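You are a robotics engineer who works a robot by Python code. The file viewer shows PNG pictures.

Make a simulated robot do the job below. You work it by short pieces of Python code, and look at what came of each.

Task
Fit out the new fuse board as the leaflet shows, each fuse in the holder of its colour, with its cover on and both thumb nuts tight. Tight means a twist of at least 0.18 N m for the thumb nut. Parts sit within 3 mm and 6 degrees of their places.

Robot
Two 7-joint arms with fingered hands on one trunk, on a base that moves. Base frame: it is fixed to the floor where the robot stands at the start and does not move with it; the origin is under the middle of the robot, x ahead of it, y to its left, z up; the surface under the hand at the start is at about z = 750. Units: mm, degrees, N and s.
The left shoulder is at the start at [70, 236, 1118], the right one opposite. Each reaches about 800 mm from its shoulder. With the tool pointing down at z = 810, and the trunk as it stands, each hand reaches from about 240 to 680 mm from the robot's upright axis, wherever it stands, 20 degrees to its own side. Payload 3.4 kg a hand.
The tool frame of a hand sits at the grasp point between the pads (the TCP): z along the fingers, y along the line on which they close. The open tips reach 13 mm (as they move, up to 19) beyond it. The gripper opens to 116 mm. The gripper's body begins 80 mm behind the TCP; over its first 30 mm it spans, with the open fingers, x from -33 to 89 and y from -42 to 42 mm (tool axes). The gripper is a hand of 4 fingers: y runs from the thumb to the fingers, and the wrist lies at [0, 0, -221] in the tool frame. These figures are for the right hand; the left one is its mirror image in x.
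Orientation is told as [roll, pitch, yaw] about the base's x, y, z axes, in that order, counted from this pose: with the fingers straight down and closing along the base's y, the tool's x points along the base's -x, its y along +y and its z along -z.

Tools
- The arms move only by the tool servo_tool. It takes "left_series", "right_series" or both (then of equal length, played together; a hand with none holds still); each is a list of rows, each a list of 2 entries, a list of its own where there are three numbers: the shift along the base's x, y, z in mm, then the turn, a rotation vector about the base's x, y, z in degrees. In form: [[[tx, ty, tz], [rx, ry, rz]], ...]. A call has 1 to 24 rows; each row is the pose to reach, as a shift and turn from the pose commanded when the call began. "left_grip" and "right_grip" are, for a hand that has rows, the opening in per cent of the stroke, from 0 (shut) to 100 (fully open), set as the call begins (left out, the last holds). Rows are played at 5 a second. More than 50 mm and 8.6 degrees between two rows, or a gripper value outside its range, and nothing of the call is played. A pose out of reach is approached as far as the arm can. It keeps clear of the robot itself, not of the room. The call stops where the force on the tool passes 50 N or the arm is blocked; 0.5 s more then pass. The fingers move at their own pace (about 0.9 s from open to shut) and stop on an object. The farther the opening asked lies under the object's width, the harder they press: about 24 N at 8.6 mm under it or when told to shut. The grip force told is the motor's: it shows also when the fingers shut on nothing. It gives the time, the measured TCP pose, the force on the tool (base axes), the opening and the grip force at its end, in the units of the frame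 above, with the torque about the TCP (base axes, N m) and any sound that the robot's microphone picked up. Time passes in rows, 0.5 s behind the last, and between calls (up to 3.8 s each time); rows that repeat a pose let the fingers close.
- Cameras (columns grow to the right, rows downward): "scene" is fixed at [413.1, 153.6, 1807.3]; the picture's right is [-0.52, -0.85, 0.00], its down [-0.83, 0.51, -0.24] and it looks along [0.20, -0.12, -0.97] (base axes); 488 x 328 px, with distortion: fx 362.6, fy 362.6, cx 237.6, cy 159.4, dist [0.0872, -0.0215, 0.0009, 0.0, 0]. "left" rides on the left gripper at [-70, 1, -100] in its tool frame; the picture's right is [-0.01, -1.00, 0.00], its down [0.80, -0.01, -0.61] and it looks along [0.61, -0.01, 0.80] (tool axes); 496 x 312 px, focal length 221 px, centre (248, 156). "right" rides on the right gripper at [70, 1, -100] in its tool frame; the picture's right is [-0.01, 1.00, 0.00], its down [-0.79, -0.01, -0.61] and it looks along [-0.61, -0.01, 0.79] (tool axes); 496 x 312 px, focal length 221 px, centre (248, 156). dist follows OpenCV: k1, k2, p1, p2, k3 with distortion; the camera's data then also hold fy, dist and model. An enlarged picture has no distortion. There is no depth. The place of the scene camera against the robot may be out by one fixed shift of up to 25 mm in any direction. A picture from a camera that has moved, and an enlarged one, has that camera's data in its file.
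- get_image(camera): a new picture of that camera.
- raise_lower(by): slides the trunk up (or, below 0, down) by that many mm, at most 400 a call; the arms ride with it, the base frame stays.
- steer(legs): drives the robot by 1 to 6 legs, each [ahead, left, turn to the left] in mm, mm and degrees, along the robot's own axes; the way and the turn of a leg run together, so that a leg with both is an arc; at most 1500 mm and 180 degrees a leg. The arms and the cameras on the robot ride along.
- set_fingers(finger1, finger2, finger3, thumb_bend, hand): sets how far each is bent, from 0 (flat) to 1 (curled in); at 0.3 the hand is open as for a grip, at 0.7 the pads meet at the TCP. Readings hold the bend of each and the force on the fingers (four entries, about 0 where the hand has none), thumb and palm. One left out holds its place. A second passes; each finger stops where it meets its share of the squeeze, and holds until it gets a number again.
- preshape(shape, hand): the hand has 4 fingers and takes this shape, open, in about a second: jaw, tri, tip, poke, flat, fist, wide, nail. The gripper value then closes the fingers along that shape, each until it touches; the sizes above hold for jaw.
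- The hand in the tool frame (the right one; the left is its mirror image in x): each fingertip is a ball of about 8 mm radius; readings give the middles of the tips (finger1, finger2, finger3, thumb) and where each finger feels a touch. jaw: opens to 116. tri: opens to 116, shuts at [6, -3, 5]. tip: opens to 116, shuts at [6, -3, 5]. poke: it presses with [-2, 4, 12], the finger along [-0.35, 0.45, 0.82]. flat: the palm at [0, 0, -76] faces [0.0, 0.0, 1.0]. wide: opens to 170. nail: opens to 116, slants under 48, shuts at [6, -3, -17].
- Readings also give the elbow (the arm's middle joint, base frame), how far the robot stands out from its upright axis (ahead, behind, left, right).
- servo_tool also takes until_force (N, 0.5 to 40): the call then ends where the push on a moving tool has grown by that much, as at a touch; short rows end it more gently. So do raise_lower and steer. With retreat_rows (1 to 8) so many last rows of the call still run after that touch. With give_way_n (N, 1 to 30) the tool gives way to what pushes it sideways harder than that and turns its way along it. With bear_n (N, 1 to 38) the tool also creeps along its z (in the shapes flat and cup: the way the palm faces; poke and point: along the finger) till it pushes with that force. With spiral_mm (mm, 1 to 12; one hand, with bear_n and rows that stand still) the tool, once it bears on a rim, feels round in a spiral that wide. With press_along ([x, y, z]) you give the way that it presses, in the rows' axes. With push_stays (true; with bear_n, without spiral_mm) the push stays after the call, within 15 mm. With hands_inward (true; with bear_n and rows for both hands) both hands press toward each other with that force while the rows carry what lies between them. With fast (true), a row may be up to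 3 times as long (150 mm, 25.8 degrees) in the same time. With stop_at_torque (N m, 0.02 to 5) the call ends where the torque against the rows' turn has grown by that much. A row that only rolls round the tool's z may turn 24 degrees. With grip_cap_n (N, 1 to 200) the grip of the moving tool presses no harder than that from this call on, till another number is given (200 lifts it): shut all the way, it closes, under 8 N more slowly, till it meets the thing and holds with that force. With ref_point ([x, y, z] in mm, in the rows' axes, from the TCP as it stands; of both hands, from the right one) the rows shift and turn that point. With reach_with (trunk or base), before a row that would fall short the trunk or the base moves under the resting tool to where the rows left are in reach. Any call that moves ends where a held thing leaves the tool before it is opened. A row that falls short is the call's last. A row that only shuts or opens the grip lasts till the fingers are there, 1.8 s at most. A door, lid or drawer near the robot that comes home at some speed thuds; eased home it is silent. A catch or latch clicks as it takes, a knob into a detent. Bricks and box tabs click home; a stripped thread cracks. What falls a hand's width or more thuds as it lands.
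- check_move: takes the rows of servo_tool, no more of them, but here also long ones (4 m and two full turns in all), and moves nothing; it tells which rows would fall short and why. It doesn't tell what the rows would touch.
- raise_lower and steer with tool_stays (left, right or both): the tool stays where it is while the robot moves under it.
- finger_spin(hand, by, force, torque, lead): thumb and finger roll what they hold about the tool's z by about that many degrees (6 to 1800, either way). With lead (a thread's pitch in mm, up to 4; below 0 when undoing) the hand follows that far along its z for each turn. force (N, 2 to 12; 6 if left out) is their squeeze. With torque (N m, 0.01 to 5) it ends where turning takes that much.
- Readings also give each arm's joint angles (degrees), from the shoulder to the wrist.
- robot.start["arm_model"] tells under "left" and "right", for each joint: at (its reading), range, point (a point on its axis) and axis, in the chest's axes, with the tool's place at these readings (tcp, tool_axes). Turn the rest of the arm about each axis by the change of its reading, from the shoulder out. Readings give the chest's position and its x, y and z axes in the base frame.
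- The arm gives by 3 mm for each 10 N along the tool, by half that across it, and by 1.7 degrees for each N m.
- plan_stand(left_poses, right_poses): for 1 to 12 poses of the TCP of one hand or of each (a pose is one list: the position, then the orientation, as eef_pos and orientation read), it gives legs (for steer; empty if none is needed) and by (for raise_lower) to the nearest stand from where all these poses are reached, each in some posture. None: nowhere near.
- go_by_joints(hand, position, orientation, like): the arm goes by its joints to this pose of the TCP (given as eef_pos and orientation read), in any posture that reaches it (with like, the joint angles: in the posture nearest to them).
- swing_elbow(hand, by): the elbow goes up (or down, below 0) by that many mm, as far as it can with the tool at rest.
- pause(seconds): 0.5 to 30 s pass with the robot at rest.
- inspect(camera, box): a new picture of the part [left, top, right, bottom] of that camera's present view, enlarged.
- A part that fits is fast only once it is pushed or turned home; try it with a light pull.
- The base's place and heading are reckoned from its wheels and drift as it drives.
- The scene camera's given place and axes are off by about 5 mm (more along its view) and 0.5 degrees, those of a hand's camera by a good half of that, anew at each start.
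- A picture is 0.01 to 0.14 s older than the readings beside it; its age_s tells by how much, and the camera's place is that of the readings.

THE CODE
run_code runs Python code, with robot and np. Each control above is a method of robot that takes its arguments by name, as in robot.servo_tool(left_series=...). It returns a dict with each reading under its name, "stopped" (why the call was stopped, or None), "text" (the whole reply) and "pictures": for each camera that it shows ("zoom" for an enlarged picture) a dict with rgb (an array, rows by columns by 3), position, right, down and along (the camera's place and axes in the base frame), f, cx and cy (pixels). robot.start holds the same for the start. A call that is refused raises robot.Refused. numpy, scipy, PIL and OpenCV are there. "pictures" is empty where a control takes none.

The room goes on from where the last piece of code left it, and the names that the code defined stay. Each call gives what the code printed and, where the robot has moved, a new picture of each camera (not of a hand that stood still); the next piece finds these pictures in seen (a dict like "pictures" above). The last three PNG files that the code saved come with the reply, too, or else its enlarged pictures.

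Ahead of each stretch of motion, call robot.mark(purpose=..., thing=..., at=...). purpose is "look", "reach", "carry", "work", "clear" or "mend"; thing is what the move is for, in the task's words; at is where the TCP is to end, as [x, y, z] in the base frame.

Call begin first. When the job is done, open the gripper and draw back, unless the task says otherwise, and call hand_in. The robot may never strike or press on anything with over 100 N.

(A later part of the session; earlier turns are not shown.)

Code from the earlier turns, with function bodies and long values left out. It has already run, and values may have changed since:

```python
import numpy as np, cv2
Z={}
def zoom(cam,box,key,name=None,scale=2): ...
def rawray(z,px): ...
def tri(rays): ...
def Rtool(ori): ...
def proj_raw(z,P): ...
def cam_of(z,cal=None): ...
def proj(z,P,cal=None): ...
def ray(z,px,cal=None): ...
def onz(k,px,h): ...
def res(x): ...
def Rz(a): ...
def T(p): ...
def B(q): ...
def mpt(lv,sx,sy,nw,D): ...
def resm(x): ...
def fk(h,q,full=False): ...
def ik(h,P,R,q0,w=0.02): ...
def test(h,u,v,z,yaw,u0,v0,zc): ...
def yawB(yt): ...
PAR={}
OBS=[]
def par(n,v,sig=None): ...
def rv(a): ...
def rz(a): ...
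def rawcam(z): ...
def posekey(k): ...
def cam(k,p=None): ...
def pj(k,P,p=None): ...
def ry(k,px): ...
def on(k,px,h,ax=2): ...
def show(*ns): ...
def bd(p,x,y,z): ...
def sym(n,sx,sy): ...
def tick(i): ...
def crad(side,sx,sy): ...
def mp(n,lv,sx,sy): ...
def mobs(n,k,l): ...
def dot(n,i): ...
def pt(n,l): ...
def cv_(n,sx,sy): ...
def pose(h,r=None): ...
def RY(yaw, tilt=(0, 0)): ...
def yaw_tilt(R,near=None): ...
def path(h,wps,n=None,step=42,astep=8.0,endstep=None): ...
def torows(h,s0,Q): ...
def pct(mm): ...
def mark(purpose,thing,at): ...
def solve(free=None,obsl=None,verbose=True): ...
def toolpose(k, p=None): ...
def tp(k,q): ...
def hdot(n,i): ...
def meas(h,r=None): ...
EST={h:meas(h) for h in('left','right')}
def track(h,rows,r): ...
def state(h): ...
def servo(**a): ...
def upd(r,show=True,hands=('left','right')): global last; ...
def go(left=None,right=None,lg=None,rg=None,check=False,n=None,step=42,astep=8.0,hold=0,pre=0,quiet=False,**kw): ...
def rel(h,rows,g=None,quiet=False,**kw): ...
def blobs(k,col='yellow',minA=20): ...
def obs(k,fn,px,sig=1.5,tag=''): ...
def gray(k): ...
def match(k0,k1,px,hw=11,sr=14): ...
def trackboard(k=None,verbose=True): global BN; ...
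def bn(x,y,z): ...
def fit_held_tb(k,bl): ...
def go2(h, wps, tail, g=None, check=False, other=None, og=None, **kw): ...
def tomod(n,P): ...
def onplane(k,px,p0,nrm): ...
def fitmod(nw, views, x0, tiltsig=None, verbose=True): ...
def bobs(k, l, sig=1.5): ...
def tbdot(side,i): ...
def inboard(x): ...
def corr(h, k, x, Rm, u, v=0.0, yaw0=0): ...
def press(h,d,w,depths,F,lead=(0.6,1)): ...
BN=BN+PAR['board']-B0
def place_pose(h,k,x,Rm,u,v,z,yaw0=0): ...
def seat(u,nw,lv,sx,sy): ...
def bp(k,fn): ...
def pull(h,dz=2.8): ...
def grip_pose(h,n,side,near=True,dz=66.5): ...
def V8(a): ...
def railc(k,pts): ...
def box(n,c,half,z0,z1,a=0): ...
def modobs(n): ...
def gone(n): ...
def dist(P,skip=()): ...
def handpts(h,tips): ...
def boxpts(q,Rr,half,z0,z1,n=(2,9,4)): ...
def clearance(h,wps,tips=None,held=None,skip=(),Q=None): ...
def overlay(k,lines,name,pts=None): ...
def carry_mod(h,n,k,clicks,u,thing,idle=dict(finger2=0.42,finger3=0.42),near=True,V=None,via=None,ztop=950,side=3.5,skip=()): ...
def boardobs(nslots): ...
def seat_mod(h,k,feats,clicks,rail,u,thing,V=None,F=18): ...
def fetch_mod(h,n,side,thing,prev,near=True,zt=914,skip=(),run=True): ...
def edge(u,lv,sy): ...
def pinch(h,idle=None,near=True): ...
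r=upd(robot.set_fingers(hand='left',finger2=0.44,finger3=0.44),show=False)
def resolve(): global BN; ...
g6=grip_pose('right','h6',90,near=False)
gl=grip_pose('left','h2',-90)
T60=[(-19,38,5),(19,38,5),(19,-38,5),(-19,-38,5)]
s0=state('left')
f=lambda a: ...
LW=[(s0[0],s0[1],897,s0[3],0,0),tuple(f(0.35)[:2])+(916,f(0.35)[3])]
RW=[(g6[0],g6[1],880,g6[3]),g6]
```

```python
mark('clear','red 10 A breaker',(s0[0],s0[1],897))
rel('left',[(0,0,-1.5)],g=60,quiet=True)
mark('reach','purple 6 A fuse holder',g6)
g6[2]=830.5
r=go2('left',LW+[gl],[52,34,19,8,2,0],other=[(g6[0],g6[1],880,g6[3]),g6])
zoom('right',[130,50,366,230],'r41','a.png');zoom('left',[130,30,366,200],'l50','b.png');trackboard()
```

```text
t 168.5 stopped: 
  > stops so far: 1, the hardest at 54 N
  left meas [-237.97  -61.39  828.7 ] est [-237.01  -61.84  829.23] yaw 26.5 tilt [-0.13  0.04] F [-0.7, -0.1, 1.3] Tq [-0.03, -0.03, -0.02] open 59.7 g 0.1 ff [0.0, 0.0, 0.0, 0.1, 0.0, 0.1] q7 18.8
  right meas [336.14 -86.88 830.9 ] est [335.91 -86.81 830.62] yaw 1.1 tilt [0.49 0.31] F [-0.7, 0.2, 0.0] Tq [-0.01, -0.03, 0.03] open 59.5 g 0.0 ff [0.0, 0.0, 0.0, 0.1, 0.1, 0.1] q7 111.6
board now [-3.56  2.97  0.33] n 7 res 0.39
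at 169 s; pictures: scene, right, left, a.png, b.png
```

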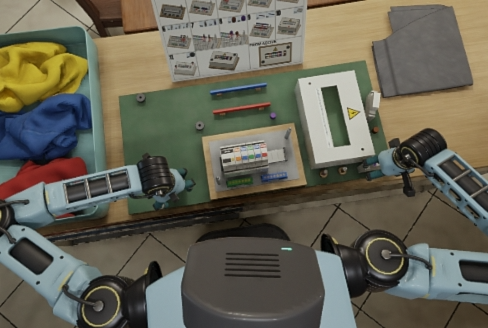

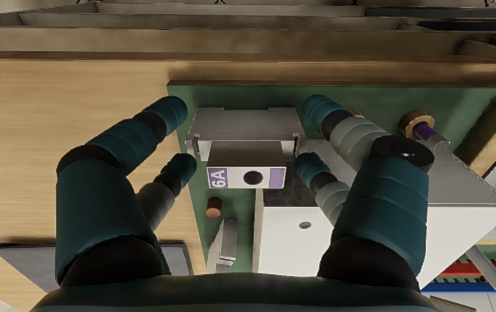

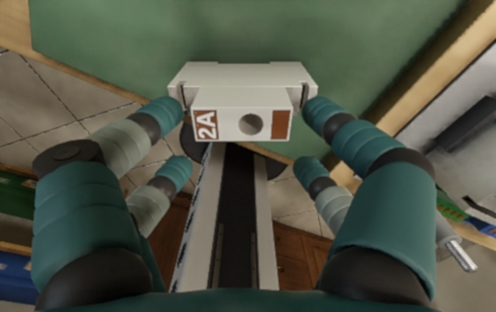

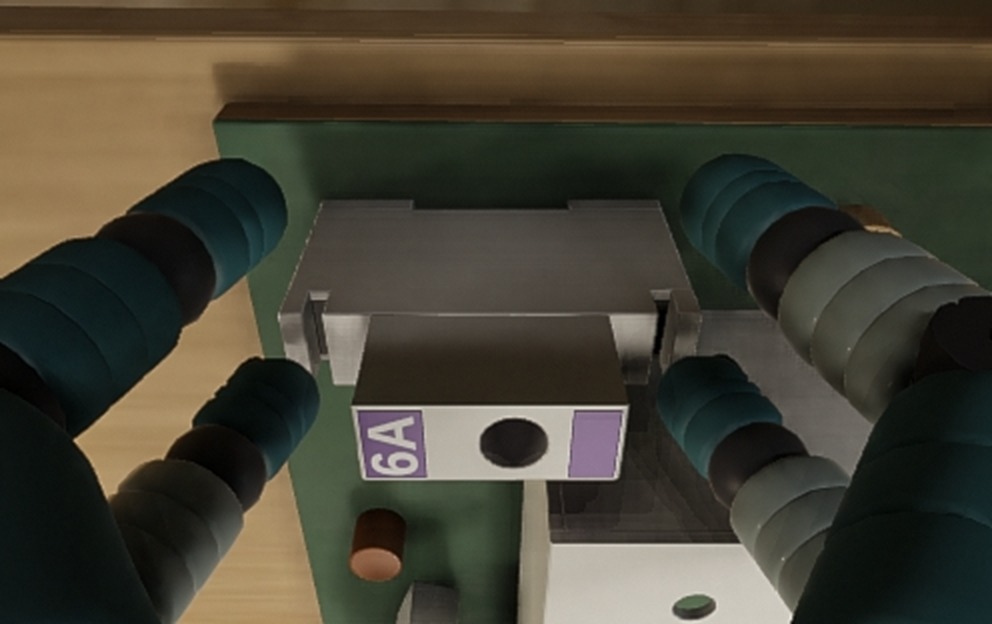

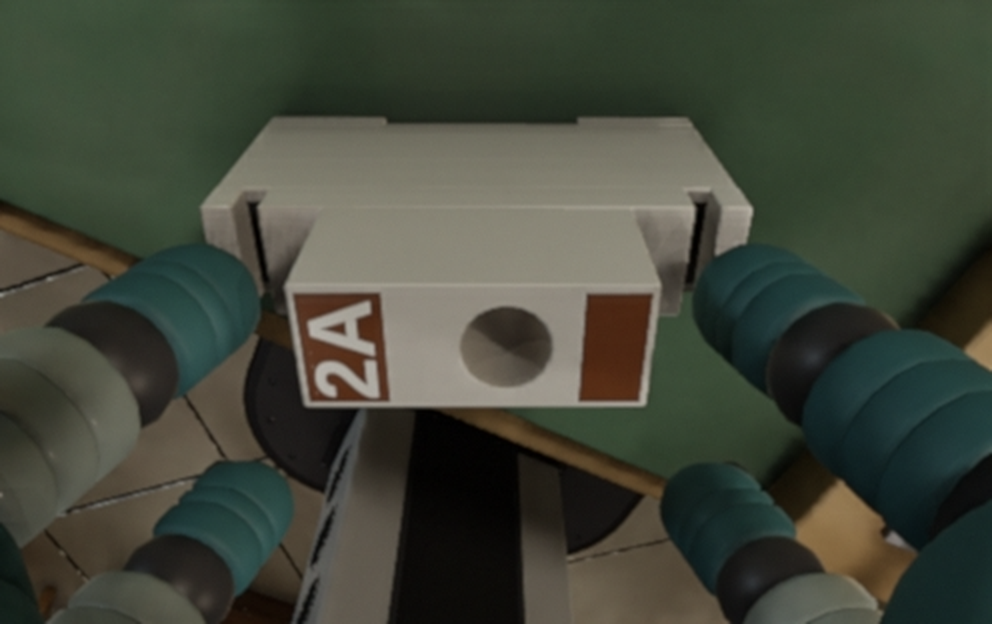

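```python
def carry_mod(h,n,k,clicks,u,thing,idle=dict(finger2=0.42,finger3=0.42),near=True,ztop=950,side=3.5,zlift=885,zh=798,skip=()):
    m=PAR[n]
    x,Rm=fitmod(1,{k:V8(clicks)},np.r_[m[:2],763,m[2],0,0],tiltsig=0.3)
    o,R=toolpose(k);q,Rr=R.T@(x[:3]-o),R.T@Rm;print('in tool',q)
    tg=place_pose(h,k,x,Rm,u+side,0.3,zh);s0=state(h);gone(n)
    f=lambda a:s0[:4]+(tg[:4]-s0[:4])*a
    W=[(s0[0],s0[1],zlift,s0[3]),tuple(f(0.3)[:2])+(ztop-3,f(0.3)[3]),tuple(f(0.8)[:2])+(ztop+4,f(0.8)[3])]
    top=tg.copy();top[2]=943
    tips=[(19*s_*(1 if h=='right' else -1),t*(27.5 if (s_>0)==near else (46 if idle else 5)),5) for s_ in(1,-1) for t in(1,-1)]
    c=clearance(h,W+[top,tg],tips,boxpts(q,Rr,(8.6,40),0,48),skip)
    if c<1.5: print('not clear');return
    r=pinch(h,idle,near);ff=r[h+'_finger forces']
    if max(min(ff[0],ff[4]),min(ff[1],ff[2]))<14: print('weak hold');return
    mark('carry',thing,tg-[side,0,9,0,0,0])
    dz=943-tg[2]
    r=go2(h,W+[tg],[dz,dz*.7,dz*.45,dz*.24,dz*.1,dz*.03,0,0])
    print(r[h+'_fingertips']);return r
pt('capB',[('r41',(377,562))]);mobs('h6','r41',V8([(352,405),(630,405),(361,480),(620,480),(277,313),(702,312),(322,200),(658,200)]))
resolve();show('capB','h6');boardobs(7)
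r=carry_mod('right','h6','r41',[(352,405),(630,405),(361,480),(620,480),(277,313),(702,312),(322,200),(658,200)],45,'purple 6 A fuse holder',idle=None,near=False,zlift=912)
zoom('right',[100,0,396,230],'r42','a.png')
```

```text
rms/sig 0.97 worst [(4.1, 'r_6A', 'h6', [436.0, 210.0]), (3.9, 'l1_mods', 'g16', [151.0, 196.0]), (3.0, 'r_b2', 'board', [361.0, 153.0]), (3.0, 's7', 'b20b', [555.0, 267.0]), (2.8, 'l1_board', 'board', [520.0, 424.0])]
capB [371.03  41.03 776.93] +- [0.78 0.96 1.59]
h6 [335.51 -67.82 -89.46] +- [0.59 0.72 0.14]
module [335.62 -67.77 762.92 -89.66   0.05  -0.12] +- [0.22 0.32 0.41 0.29 0.21 0.2 ] maxres 1.1
in tool [-17.44   0.06  65.56]
clear: [(np.float64(3.4), 'B_nose', [63.0, 4.0, 872.0, 91.0]), (np.float64(3.9), 'B_mods', [63.0, 4.0, 897.0, 91.0]), (np.float64(12.3), 'cover', [336.0, -87.0, 835.0, 1.0]), (np.float64(22.4), 'B_post1', [97.0, -7.0, 953.0, 80.0])]
pinch 0 [0.0, 21.1, 21.2, 0.1, 0.0, 0.1] [[19.0, 4.1, 3.6], [-19.2, 27.4, 4.4], [-19.0, -26.7, 4.3], [19.2, -4.9, 2.9]] [0.4, 1.1, 0.2]
t 178.4 stopped: 
  > stops so far: 1, the hardest at 54 N
  right meas [ 61.75   4.85 863.2 ] est [ 62.47   4.5  863.36] yaw 90.8 tilt [-0.71  0.49] F [1.1, 0.1, -0.5] Tq [-0.02, 0.0, 0.0] open 13.2 g 23.6 ff [0.1, 21.2, 21.2, 0.1, 0.0, 0.0] q7 73.7
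[[19.0, 4.1, 3.6], [-19.2, 27.4, 4.4], [-19.0, -26.7, 4.3], [19.2, -4.9, 2.9]]
at 179 s; pictures: scene, right, a.png
```

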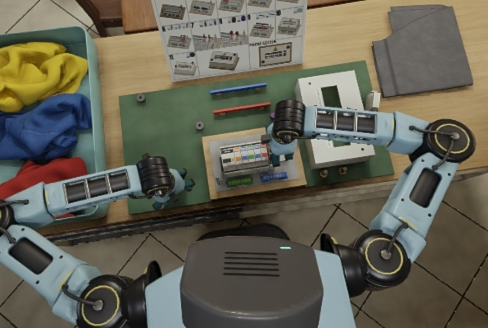

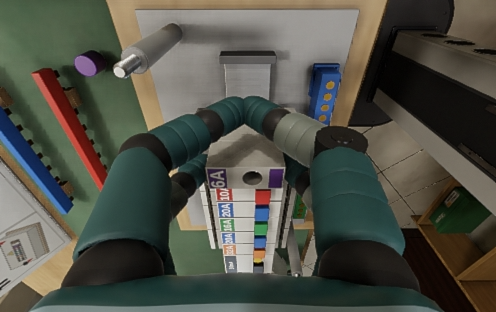

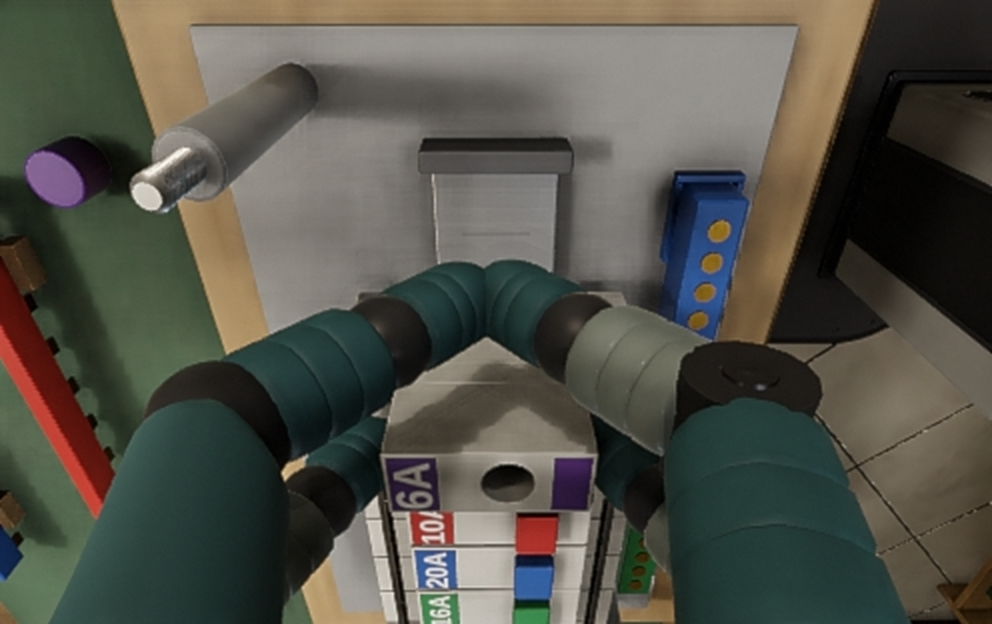

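```python
ok=seat_mod('right','r42',[(sym('plate',1,1),(192,25)),(sym('plate',1,-1),(798,26)),(sym('post',1,1),(147,196)),(tick(4),(496,233))]+[(tbdot(1,3-i),p) for i,p in enumerate([(719,231),(712,263),(705,292),(699,320)])]+[(edge(18,'n',1),(413,546)),(edge(18,'n',-1),(588,544))],
 [(381,454),(598,453),(388,513),(592,512),None,None,(360,293),(624,293)],[(432,180),(437,260),(557,180),(554,260)],45.2,'purple 6 A fuse holder')
zoom('right',[100,0,396,230],'r43','b.png')
if ok:
    boardobs(8);modobs('blank')
    r=fetch_mod('right','blank',90,'blank module','purple 6 A fuse holder',near=False)
    zoom('right',[130,50,366,230],'r44','a.png');trackboard()
```

```text
rms/sig 1.43 worst [(2.4, 'r42', 'b', [147.0, 196.0]), (1.7, 'r42', 'b', [588.0, 544.0]), (1.7, 'r42', 'b', [798.0, 26.0]), (1.6, 'r42', 'b', [192.0, 25.0]), (1.6, 'r42', 'b', [413.0, 546.0])]
r42 [ 0.32 -0.21 -0.52  0.06  0.03 -0.01] +- [0.3  0.35 0.3  0.11 0.1  0.09]
module [ 43.39   4.72 796.79   0.5   -0.61   0.43] +- [0.49 0.31 0.7  0.43 0.3  0.41] maxres 1.0
in board [ 47.03   1.51 796.79   0.19  -0.61   0.43]
rail edges [[87.24773767953629, 17.715010201704438], [64.33022527642476, 17.74401663241698], [87.15172786778307, -16.462504253080713], [64.18847164994972, -17.01251457087301]] centre 0.49600200254192384
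shift [-2.31 -1.86  0.14] turn [ 0.61 -0.43 -0.19]
t 181.5 stopped: stopped in row 12 (right hand): the force on the tool changed by as much as was asked; the commanded pose now lies on the row's line, as far along as 
  > heard: snap
  > stops so far: 1, the hardest at 54 N
  right meas [ 60.64   3.39 855.  ] est [ 60.17   2.64 855.  ] yaw 90.9 tilt [0.29 0.9 ] F [-1.6, -0.2, 4.2] Tq [0.06, -0.04, 0.01] open 13.5 g 23.9 ff [0.0, 24.7, 23.2, 0.0, 0.1, 0.1] q7 74.6
t 182.5 stopped: 
  > stops so far: 1, the hardest at 54 N
  right meas [ 59.74   4.2  855.2 ] est [ 60.04   3.11 857.16] yaw 90.8 tilt [0.1 0.3] F [0.0, 0.0, -0.9] Tq [-0.01, 0.02, -0.01] open 13.5 g 24.3 ff [0.1, 23.3, 22.5, 0.1, 0.0, 0.0] q7 74.9
clear: [(np.float64(4.4), 'blank', [385.0, 105.0, 829.0, 71.0]), (np.float64(6.1), 'B_nose', [60.0, 3.0, 860.0, 91.0]), (np.float64(6.5), 'blank_n', [385.0, 105.0, 847.0, 71.0]), (np.float64(19.7), 'B_post1', [71.0, 6.0, 904.0, 90.0])]
12 rows; ['every row is in reach']
t 189.1 stopped: 
  > stops so far: 1, the hardest at 54 N
  right meas [385.04 106.37 826.7 ] est [384.69 105.36 828.59] yaw 71.3 tilt [-0.03 -0.41] F [-0.5, 0.0, 0.0] Tq [-0.05, -0.01, 0.01] open 59.8 g 0.2 ff [0.1, 0.1, 0.0, 0.0, 0.0, 0.0] q7 29.8
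board now [-3.64  2.97  0.31] n 7 res 0.83
at 189 s; pictures: scene, right, b.png, a.png
```

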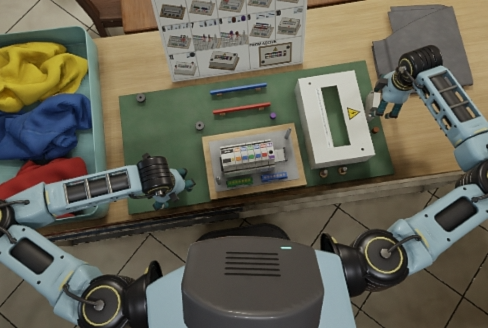

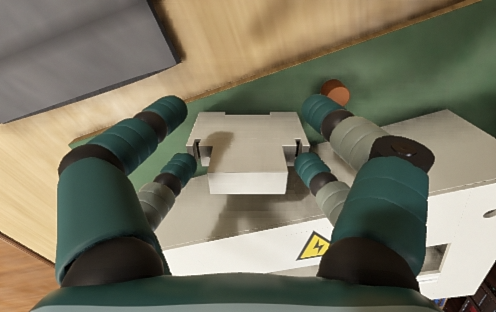

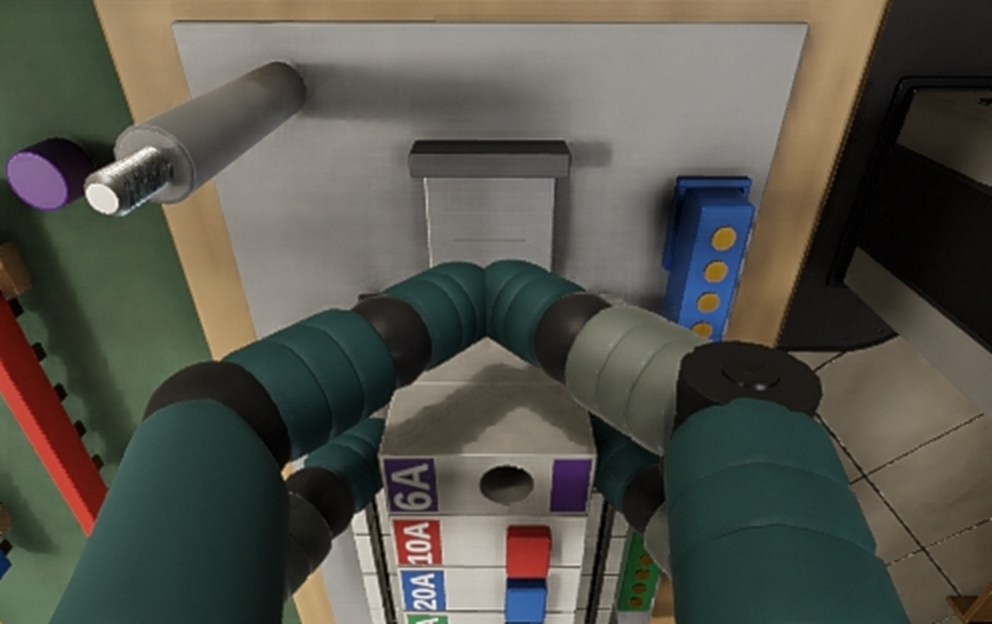

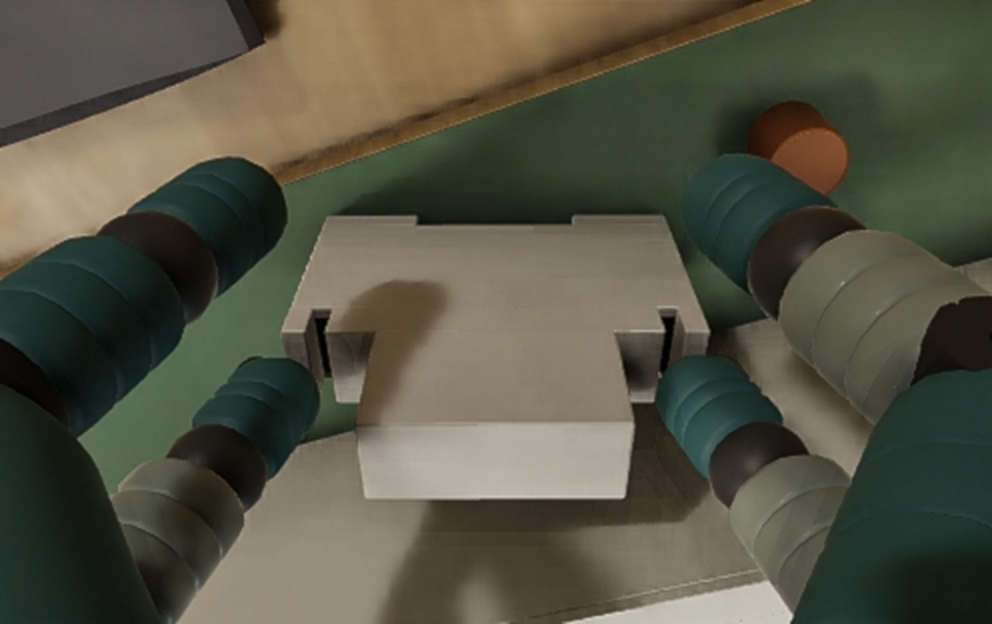

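```python
boardobs(8)
r=carry_mod('right','blank','r44',[(356,424),(635,423),(364,498),(626,498),(281,332),(710,331),(327,215),(663,214)],63,'blank module',idle=None,near=False,zlift=912)
zoom('right',[100,0,396,230],'r45','a.png')
```

```text
module [366.26 111.78 763.01 -19.06   0.08  -0.18] +- [0.32 0.24 0.39 0.29 0.21 0.25] maxres 1.5
in tool [-20.18   1.33  62.89]
clear: [(np.float64(3.9), 'B_mods', [83.0, 5.0, 861.0, 91.0]), (np.float64(3.9), 'B_nose', [83.0, 5.0, 931.0, 91.0]), (np.float64(16.2), 'B_post1', [105.0, 13.0, 951.0, 89.0]), (np.float64(19.1), 'cover', [385.0, 105.0, 832.0, 71.0])]
pinch 0 [0.0, 21.1, 20.9, 0.1, 0.0, 0.0] [[19.7, 6.6, 4.2], [-19.0, 27.0, 4.1], [-19.1, -27.5, 4.8], [18.8, -2.8, 3.1]] [0.6, -0.1, 0.9]
t 199.0 stopped: 
  > stops so far: 1, the hardest at 54 N
  right meas [ 83.1    4.56 860.8 ] est [ 82.77   4.98 860.95] yaw 90.5 tilt [-0.1 -0.5] F [-1.0, -1.3, -0.6] Tq [0.0, 0.01, -0.03] open 11.3 g 24.1 ff [0.1, 21.2, 21.1, 0.1, 0.1, 0.1] q7 72.1
[[19.7, 6.6, 4.2], [-19.0, 27.0, 4.1], [-19.1, -27.5, 4.8], [18.8, -2.8, 3.1]]
at 199 s; pictures: scene, right, a.png
```

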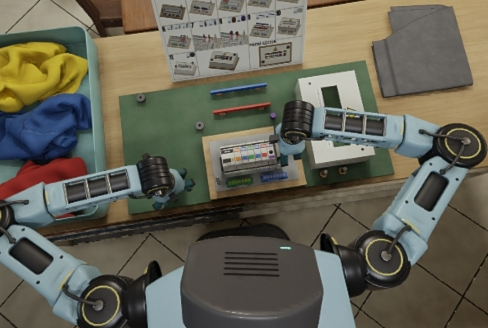

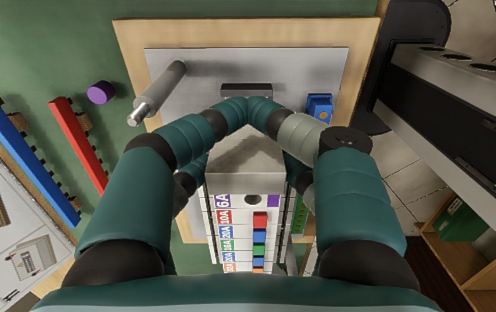

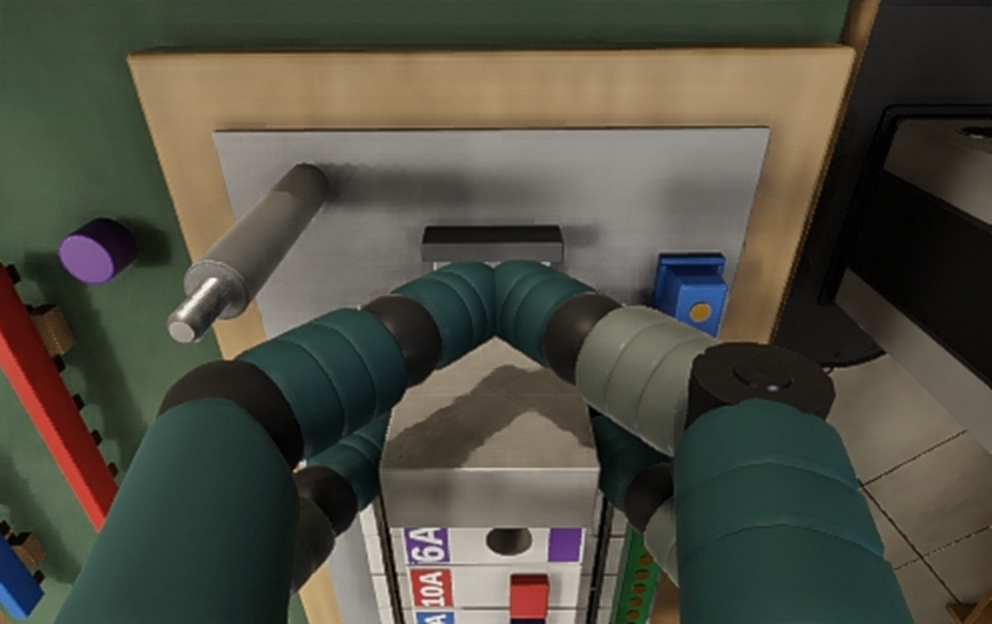

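```python
zoom('scene',[245,138,305,183],'s_bl','a.png')
bobs('r45',[(sym('plate',1,1),(215,130)),(sym('plate',1,-1),(770,127)),(sym('post',1,1),(181,331)),(tbdot(1,3),(701,311)),(sym('wood',1,1),(128,55)),(edge(36,'n',1),(407,566)),(edge(36,'n',-1),(583,564)),(edge(18,'n',1),(413,610)),(edge(18,'n',-1),(577,608))])
Vb={'r45':V8([(380,469),(600,467),(387,528),(593,527),None,None,None,None])}
x,Rm=fitmod(1,Vb,np.r_[bn(66,0,798),0,0,0],tiltsig=0.5);print(inboard(x))
def modlines(x,Rm,nw=1):
    P=lambda lv,sx,sy:x[:3]+Rm@mpt(lv,sx,sy,nw,PAR['md'])
    return [[P('b',-1,-1),P('b',1,-1),P('s',1,-1),P('s',-1,-1),P('b',-1,-1)],[P('n',-1,-1),P('n',1,-1),P('n',1,1),P('n',-1,1),P('n',-1,-1)]]
overlay('s_bl',modlines(x,Rm)+modlines(np.r_[bn(45,0,789),0],rz(BN[2])),'b.png')
```

```text
rms/sig 1.22 worst [(2.0, 'r45', 'b', [181.0, 331.0]), (1.9, 'r45', 'b', [215.0, 130.0]), (1.6, 'r45', 'b', [770.0, 127.0]), (1.3, 'r45', 'b', [701.0, 311.0]), (0.9, 'r45', 'b', [583.0, 564.0])]
r45 [ 0.7   0.08 -0.63  0.03  0.02 -0.05] +- [0.34 0.34 0.27 0.1  0.11 0.09]
module [ 64.25   4.06 797.85   0.25   0.09   0.09] +- [1.05 0.62 0.81 0.66 0.48 0.49] maxres 0.9
[ 67.89   0.72 797.85  -0.06   0.09   0.09]
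at 201 s; pictures: a.png, b.png
```

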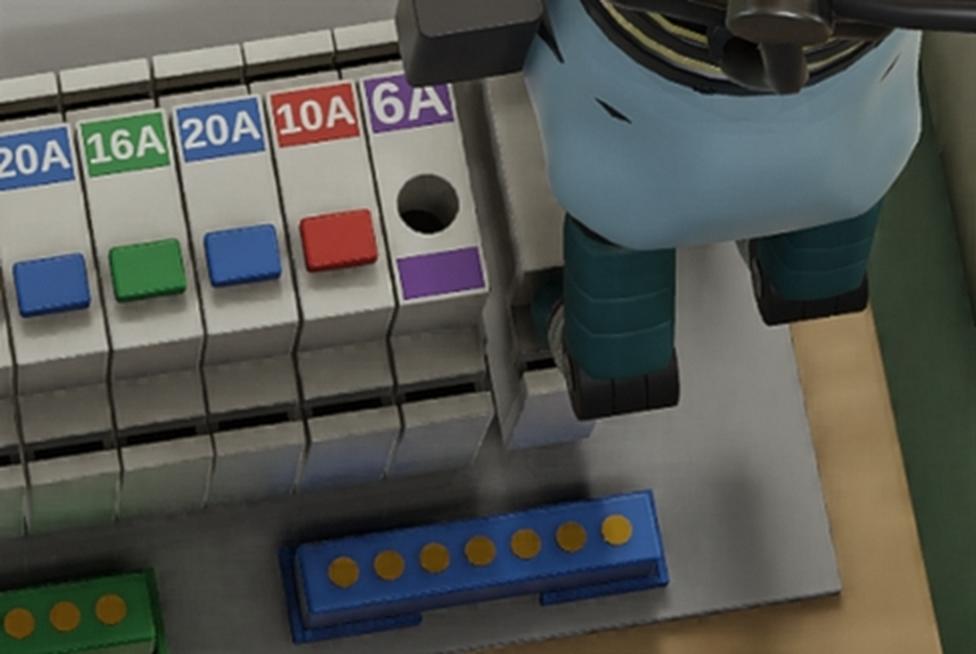

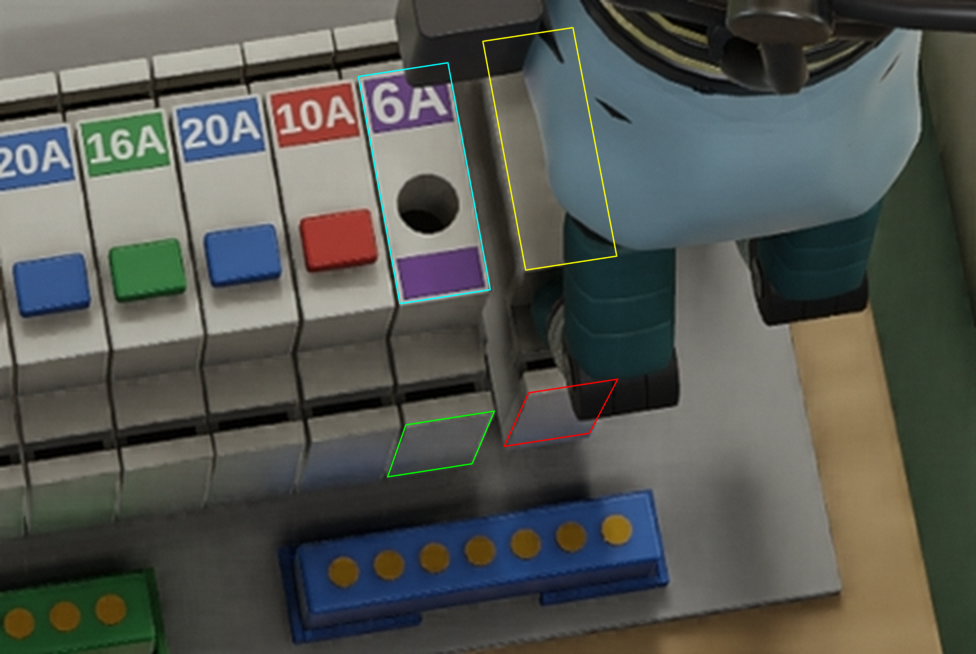

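```python
d,w=corr('right','r45',x,Rm,63.2,0.35)
mark('work','blank module',EST['right'][0]+d-[0,0,9])
r=press('right',d,w,[0.3,1,2.5,4.5,6.5,8.5,10.5,12.5,14.5,16.5,18.5,20.5,22.5],18)
ok='snap' in r['text']
if ok:
    pull('right',3.4)
    zoom('right',[100,0,396,230],'r46','b.png')
    boardobs(9);s0=state('right')
    RW=[(s0[0],s0[1],897,s0[3],0,0),(160,-40,915,50),(245,-86,880,0)]
    clearance('right',RW,T60)
    mark('clear','blank module',(245,-86,880))
    rel('right',[(0,0,-1.5)],g=60,quiet=True)
    r=go(right=RW)
    trackboard()
    zoom('left',[130,30,366,200],'l51','a.png');zoom('right',[190,30,400,160],'r47','c.png')
```

```text
shift [-4.78 -0.28  0.03] turn [-0.09 -0.09  0.06]
t 204.3 stopped: stopped in row 12 (right hand): the force on the tool changed by as much as was asked; the commanded pose now lies on the row's line, as far along as 
  > heard: snap
  > stops so far: 1, the hardest at 54 N
  right meas [ 78.48   3.66 852.1 ] est [ 77.99   4.7  852.1 ] yaw 90.6 tilt [ 0.2 -0.3] F [-0.4, -1.1, 3.9] Tq [0.05, -0.02, 0.02] open 11.5 g 23.9 ff [0.0, 24.6, 24.6, 0.0, 0.0, 0.0] q7 72.7
t 205.1 stopped: 
  > stops so far: 1, the hardest at 54 N
  right meas [ 78.57   3.7  852.6 ] est [ 78.16   4.4  854.63] yaw 90.5 tilt [ 0.1 -0.5] F [0.4, -0.3, -3.0] Tq [-0.05, 0.0, -0.03] open 11.5 g 24.1 ff [0.0, 23.6, 23.8, 0.1, 0.0, 0.0] q7 72.9
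clear: [(np.float64(-8.8), 'B_post1', [78.0, 4.0, 858.0, 91.0]), (np.float64(32.2), 'cover', [245.0, -86.0, 880.0, 0.0]), (np.float64(59.9), 'B_nose', [147.0, -33.0, 915.0, 57.0])]
t 209.0 stopped: 
  > right hand out of reach, approached as far as the arm can: row 12 (row 12: joint 4 at its end (1 is at the shoulder); short by 9.0 mm and 4.0 degrees)
  > stops so far: 1, the hardest at 54 N
  right meas [227.5  -73.75 895.  ] est [225.95 -75.7  894.22] yaw 12.6 tilt [-0.86  0.63] F [0.0, 0.5, -0.4] Tq [0.01, 0.01, 0.03] open 59.9 g 0.0 ff [0.1, 0.1, 0.0, 0.1, 0.0, 0.0] q7 124.6
board now [-3.66  2.96  0.31] n 7 res 0.35
at 209 s; pictures: scene, right, b.png, a.png, c.png
```

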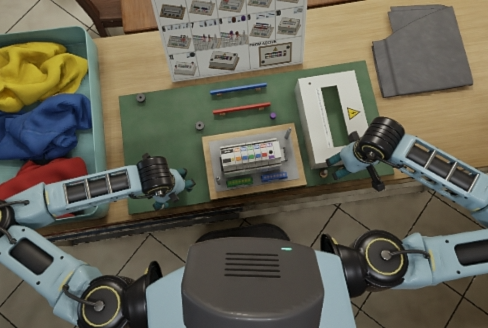

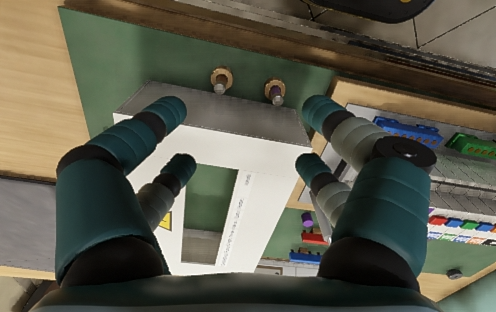

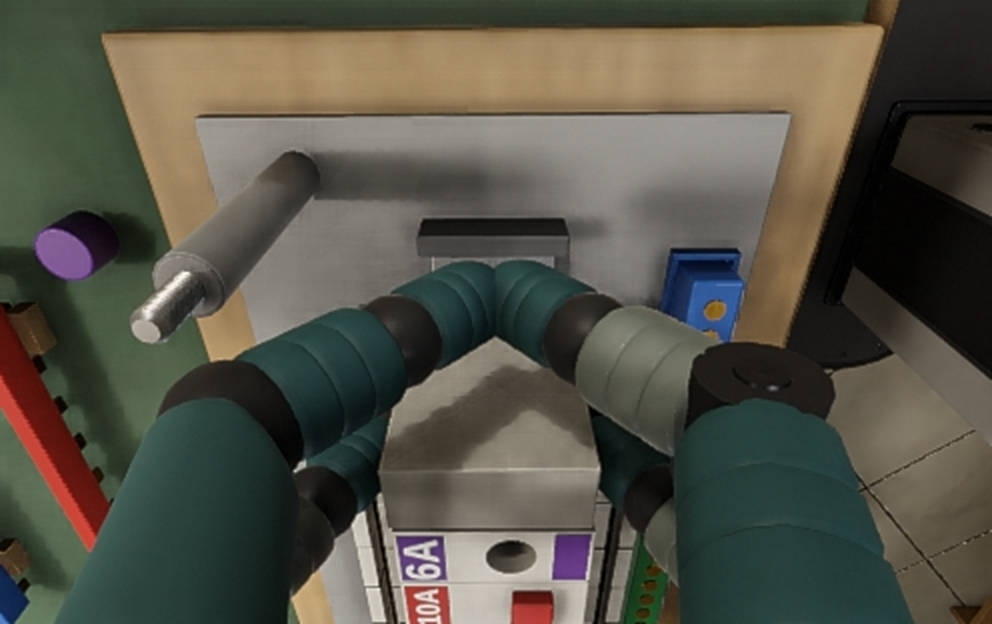

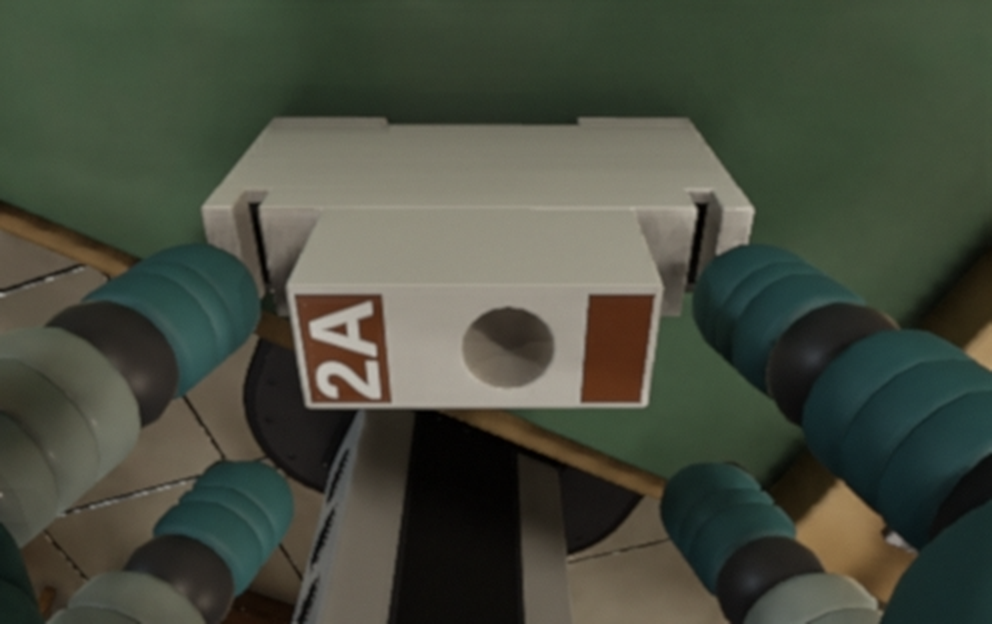

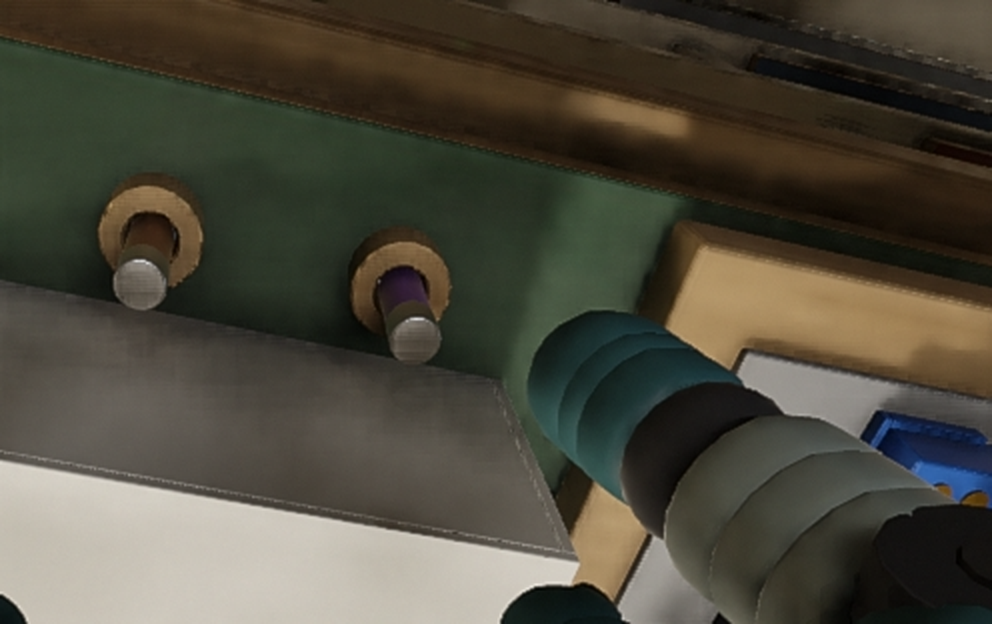

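```python
pt('fuseB',[('r47',(141,285))]);pt('fuseP',[('r47',(415,340))]);obs('r47',cv_('covd',1,-1),(578,559),2,'cov')
boardobs(9)
r=carry_mod('left','h2','l51',[(287,286),(662,284),(306,409),(649,407),(203,208),(755,208),(274,118),(689,118)],81,'brown 2 A fuse holder',zh=801,side=3.0)
zoom('left',[100,0,396,220],'l52','a.png')
```

```text
module [-245.14  -44.4   763.45 -243.03    0.01   -0.02] +- [0.19 0.19 0.34 0.17 0.18 0.17] maxres 1.4
in tool [-19.07  -0.44  64.96]
clear: [(np.float64(3.4), 'B_mods', [61.0, 4.0, 866.0, -90.0]), (np.float64(3.4), 'B_nose', [61.0, 4.0, 905.0, -90.0]), (np.float64(11.0), 'B_post-1', [-158.0, -44.0, 945.0, -4.0])]
pinch 4 [23.6, 0.1, 0.1, 0.0, 23.6, 0.0] [[-18.8, 29.4, 4.2], [18.7, 2.3, 5.1], [18.4, -6.1, 4.4], [-18.6, -26.0, 3.8]] [0.2, -1.1, 0.8]
t 213.7 stopped: 
  > stops so far: 1, the hardest at 54 N
  left meas [-237.77  -61.09  828.9 ] est [-237.24  -61.61  829.16] yaw 26.5 tilt [-0.13  0.04] F [0.5, -0.3, -0.1] Tq [0.01, 0.01, -0.02] open 39.5 g 22.4 ff [21.8, 0.1, 0.1, 0.0, 21.8, 0.0] q7 18.8
[[-19.6, 28.1, 5.3], [19.3, 27.1, 6.9], [19.6, -31.8, 8.7], [-18.6, -26.0, 3.8]]
t 219.5 stopped: 
  > stops so far: 1, the hardest at 54 N
  left meas [ 63.6    4.34 866.6 ] est [ 62.36   4.15 866.15] yaw -90.1 tilt [0.1 0.2] F [1.8, -1.1, 3.7] Tq [-0.04, 0.01, 0.02] open 39.5 g 22.2 ff [22.5, 0.7, 0.0, 0.0, 21.4, 0.0] q7 -91.5
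[[-19.6, 28.1, 5.3], [19.3, 28.8, 7.7], [18.8, -31.5, 6.9], [-18.6, -26.0, 3.8]]
at 220 s; pictures: scene, left, a.png
```

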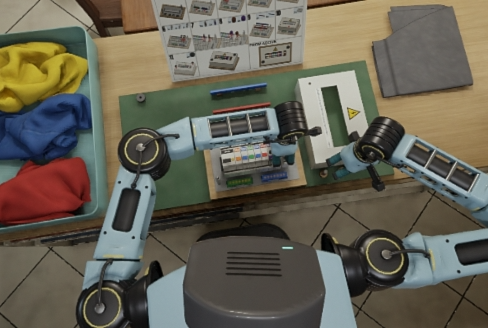

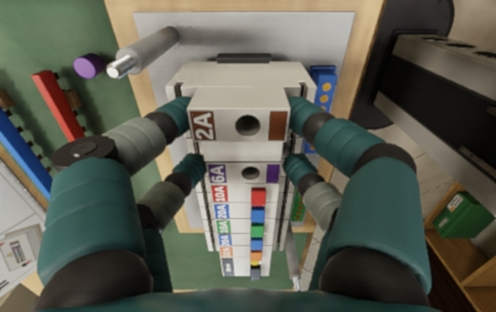

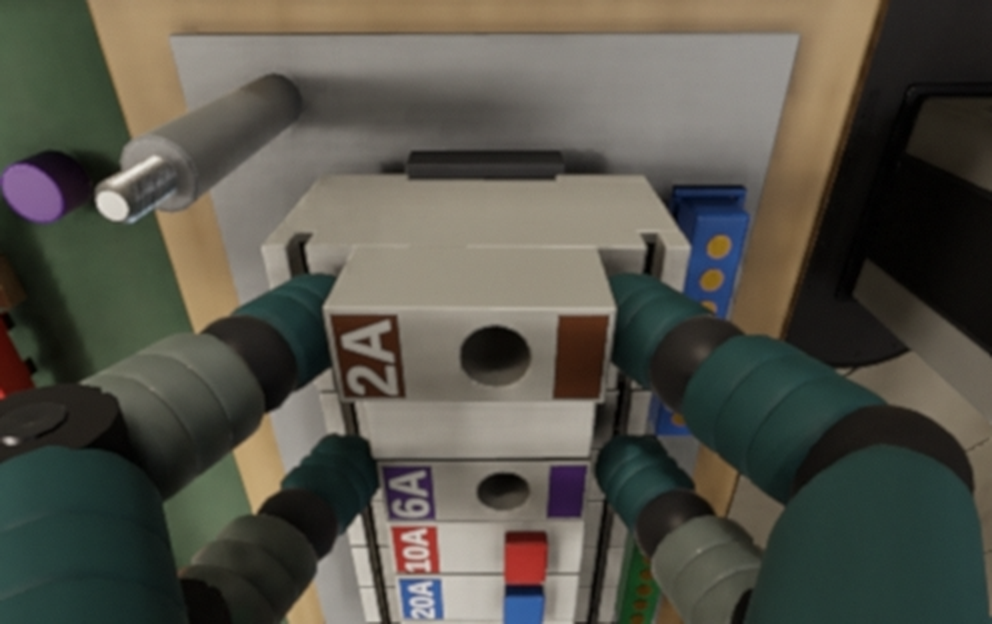

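```python
r=upd(robot.set_fingers(hand='left',finger2=0.44,finger3=0.44),hands=['left']);print(r['left_fingertips'])
zoom('left',[100,0,396,220],'l53','a.png')
bobs('l52',[(sym('plate',1,1),(171,35)),(sym('plate',1,-1),(799,35)),(sym('post',1,1),(112,204)),(tbdot(1,3),(719,246)),(tbdot(1,2),(712,280)),(edge(54,'n',1),(377,461)),(edge(54,'n',-1),(591,459)),(edge(36,'n',1),(387,523)),(edge(36,'n',-1),(584,521))])
x,Rm=fitmod(1,{'l52':V8([(324,310),(616,308),(339,402),(605,401),(263,247),(690,245),(318,176),(644,175)])},np.r_[bn(84,0,801),0,0,0]);print(inboard(x))
zoom('scene',[255,135,315,180],'s_h2','b.png')
for z_ in(797,799,801,803):print(z_,inboard(np.r_[on('r42',(420,151),z_),0,0,0])[:2],inboard(np.r_[on('r42',(420,172),z_),0,0,0])[:2],inboard(np.r_[on('r43',(410,154),z_),0,0,0])[:2],inboard(np.r_[on('r43',(410,177),z_),0,0,0])[:2],[ (rz(-PAR['board'][2])@(on('s_board',p,z_)-np.r_[PAR['board'][:2],0]))[:2] for p in[(709,223),(726,222)]])
```

```text
t 220.4 stopped: 
  > stops so far: 1, the hardest at 54 N
  left meas [ 63.64   4.25 866.4 ] est [ 62.36   4.15 866.15] yaw -90.2 tilt [0.1 0.1] F [1.7, -0.2, 5.3] Tq [-0.03, 0.03, 0.05] open 39.5 g 21.6 ff [22.9, 0.0, 0.0, 0.1, 21.4, 0.0] q7 -91.5
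[[-19.6, 28.1, 5.3], [19.1, 45.7, 6.7], [18.8, -46.9, 4.7], [-18.6, -26.0, 3.8]]
rms/sig 1.11 worst [(1.4, 'l52', 'b', [712.0, 280.0]), (1.4, 'l52', 'b', [799.0, 35.0]), (1.2, 'l52', 'b', [112.0, 204.0]), (1.1, 'l52', 'b', [719.0, 246.0]), (1.1, 'l52', 'b', [171.0, 35.0])]
l52 [-0.24  0.26 -0.83  0.05 -0.   -0.03] +- [0.29 0.31 0.25 0.1  0.1  0.09]
module [ 81.87   4.56 801.32   0.58  -0.27  -0.34] +- [0.26 0.26 0.42 0.22 0.24 0.25] maxres 1.8
[ 85.54   1.13 801.32   0.27  -0.27  -0.34]
797 [95.8  19.93] [90.6  20.33] [94.4  20.01] [88.92 20.47] [array([90.77, 20.66]), array([96.8, 20.1])]
799 [96.29 19.71] [91.15 20.11] [94.89 19.73] [89.48 20.19] [array([90.45, 20.14]), array([96.47, 19.58])]
801 [96.78 19.49] [91.71 19.89] [95.37 19.46] [90.03 19.91] [array([90.13, 19.63]), array([96.13, 19.07])]
803 [97.28 19.27] [92.27 19.66] [95.86 19.18] [90.59 19.63] [array([89.81, 19.11]), array([95.8 , 18.55])]
at 220 s; pictures: scene, a.png, b.png
```

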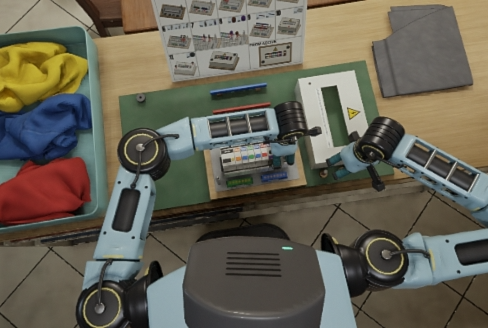

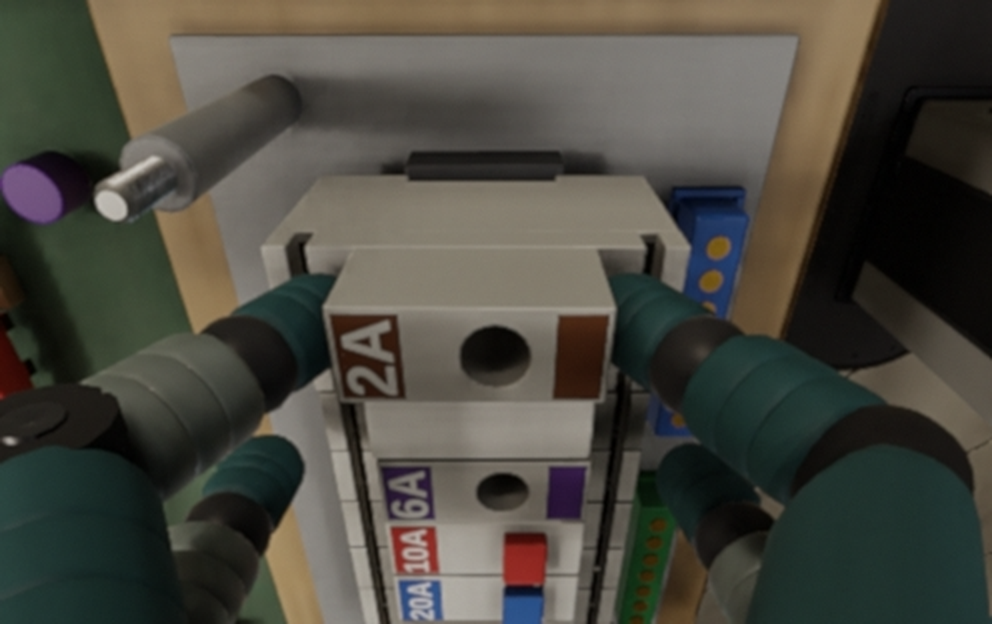

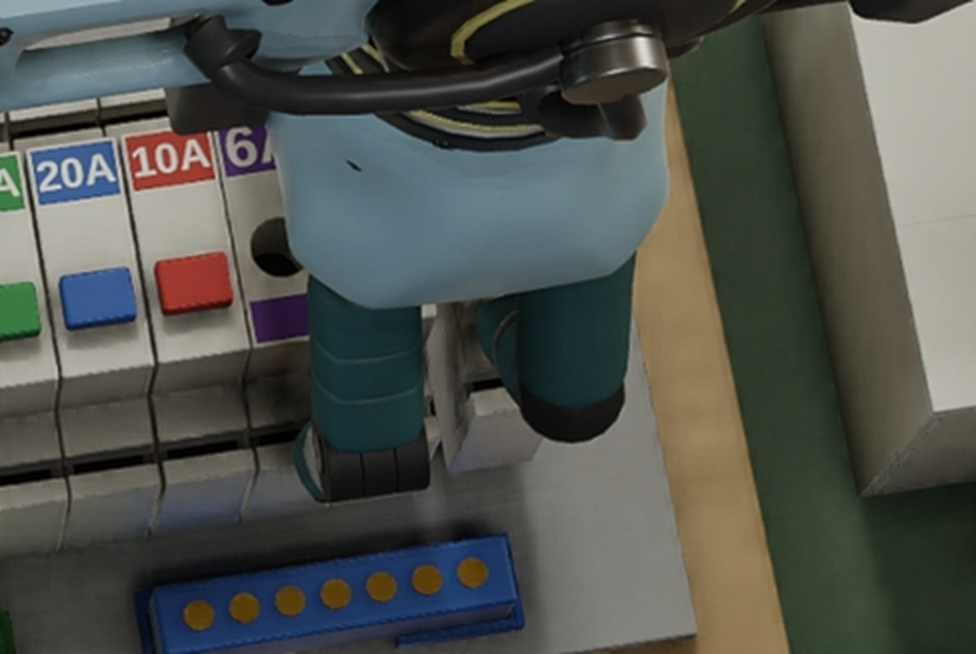

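```python
d,w=corr('left','l52',x,Rm,80.9,0.35)
mark('work','brown 2 A fuse holder',EST['left'][0]+d-[0,0,12])
rows=[(0,0,2.5)]+[(d[0]*a,d[1]*a,z,w[2]*a,w[0]*a,w[1]*a) for a,z in[(0.6,3),(1,2.5),(1,1),(1,-1),(1,-3.5),(1,-6),(1,-8.5),(1,-11),(1,-13),(1,-15),(1,-17),(1,-19),(1,-21),(1,-23),(1,-25)]]
r=rel('left',rows[:2],quiet=True)
b_=np.array(rows[1]);r=rel('left',[tuple(np.array(x_)-b_) for x_ in rows[2:]],until_force=18)
ok='snap' in r['text']
if ok:pull('left',3.2)
zoom('left',[100,0,396,220],'l54','a.png')
```

```text
shift [-4.26 -1.03  0.11] turn [ 0.27  0.34 -0.27]
t 223.3 stopped: stopped in row 8 (left hand): the force on the tool changed by as much as was asked; the commanded pose now lies on the row's line, as far along as th
  > stops so far: 1, the hardest at 54 N
  left meas [ 58.47   3.87 861.9 ] est [ 58.46   3.19 861.9 ] yaw -90.7 tilt [0.4  0.09] F [-0.3, 0.4, -0.7] Tq [0.01, 0.0, 0.03] open 39.6 g 22.9 ff [22.4, 0.0, 0.0, 0.0, 22.5, 0.1] q7 -91.4
at 223 s; pictures: scene, left, a.png
```

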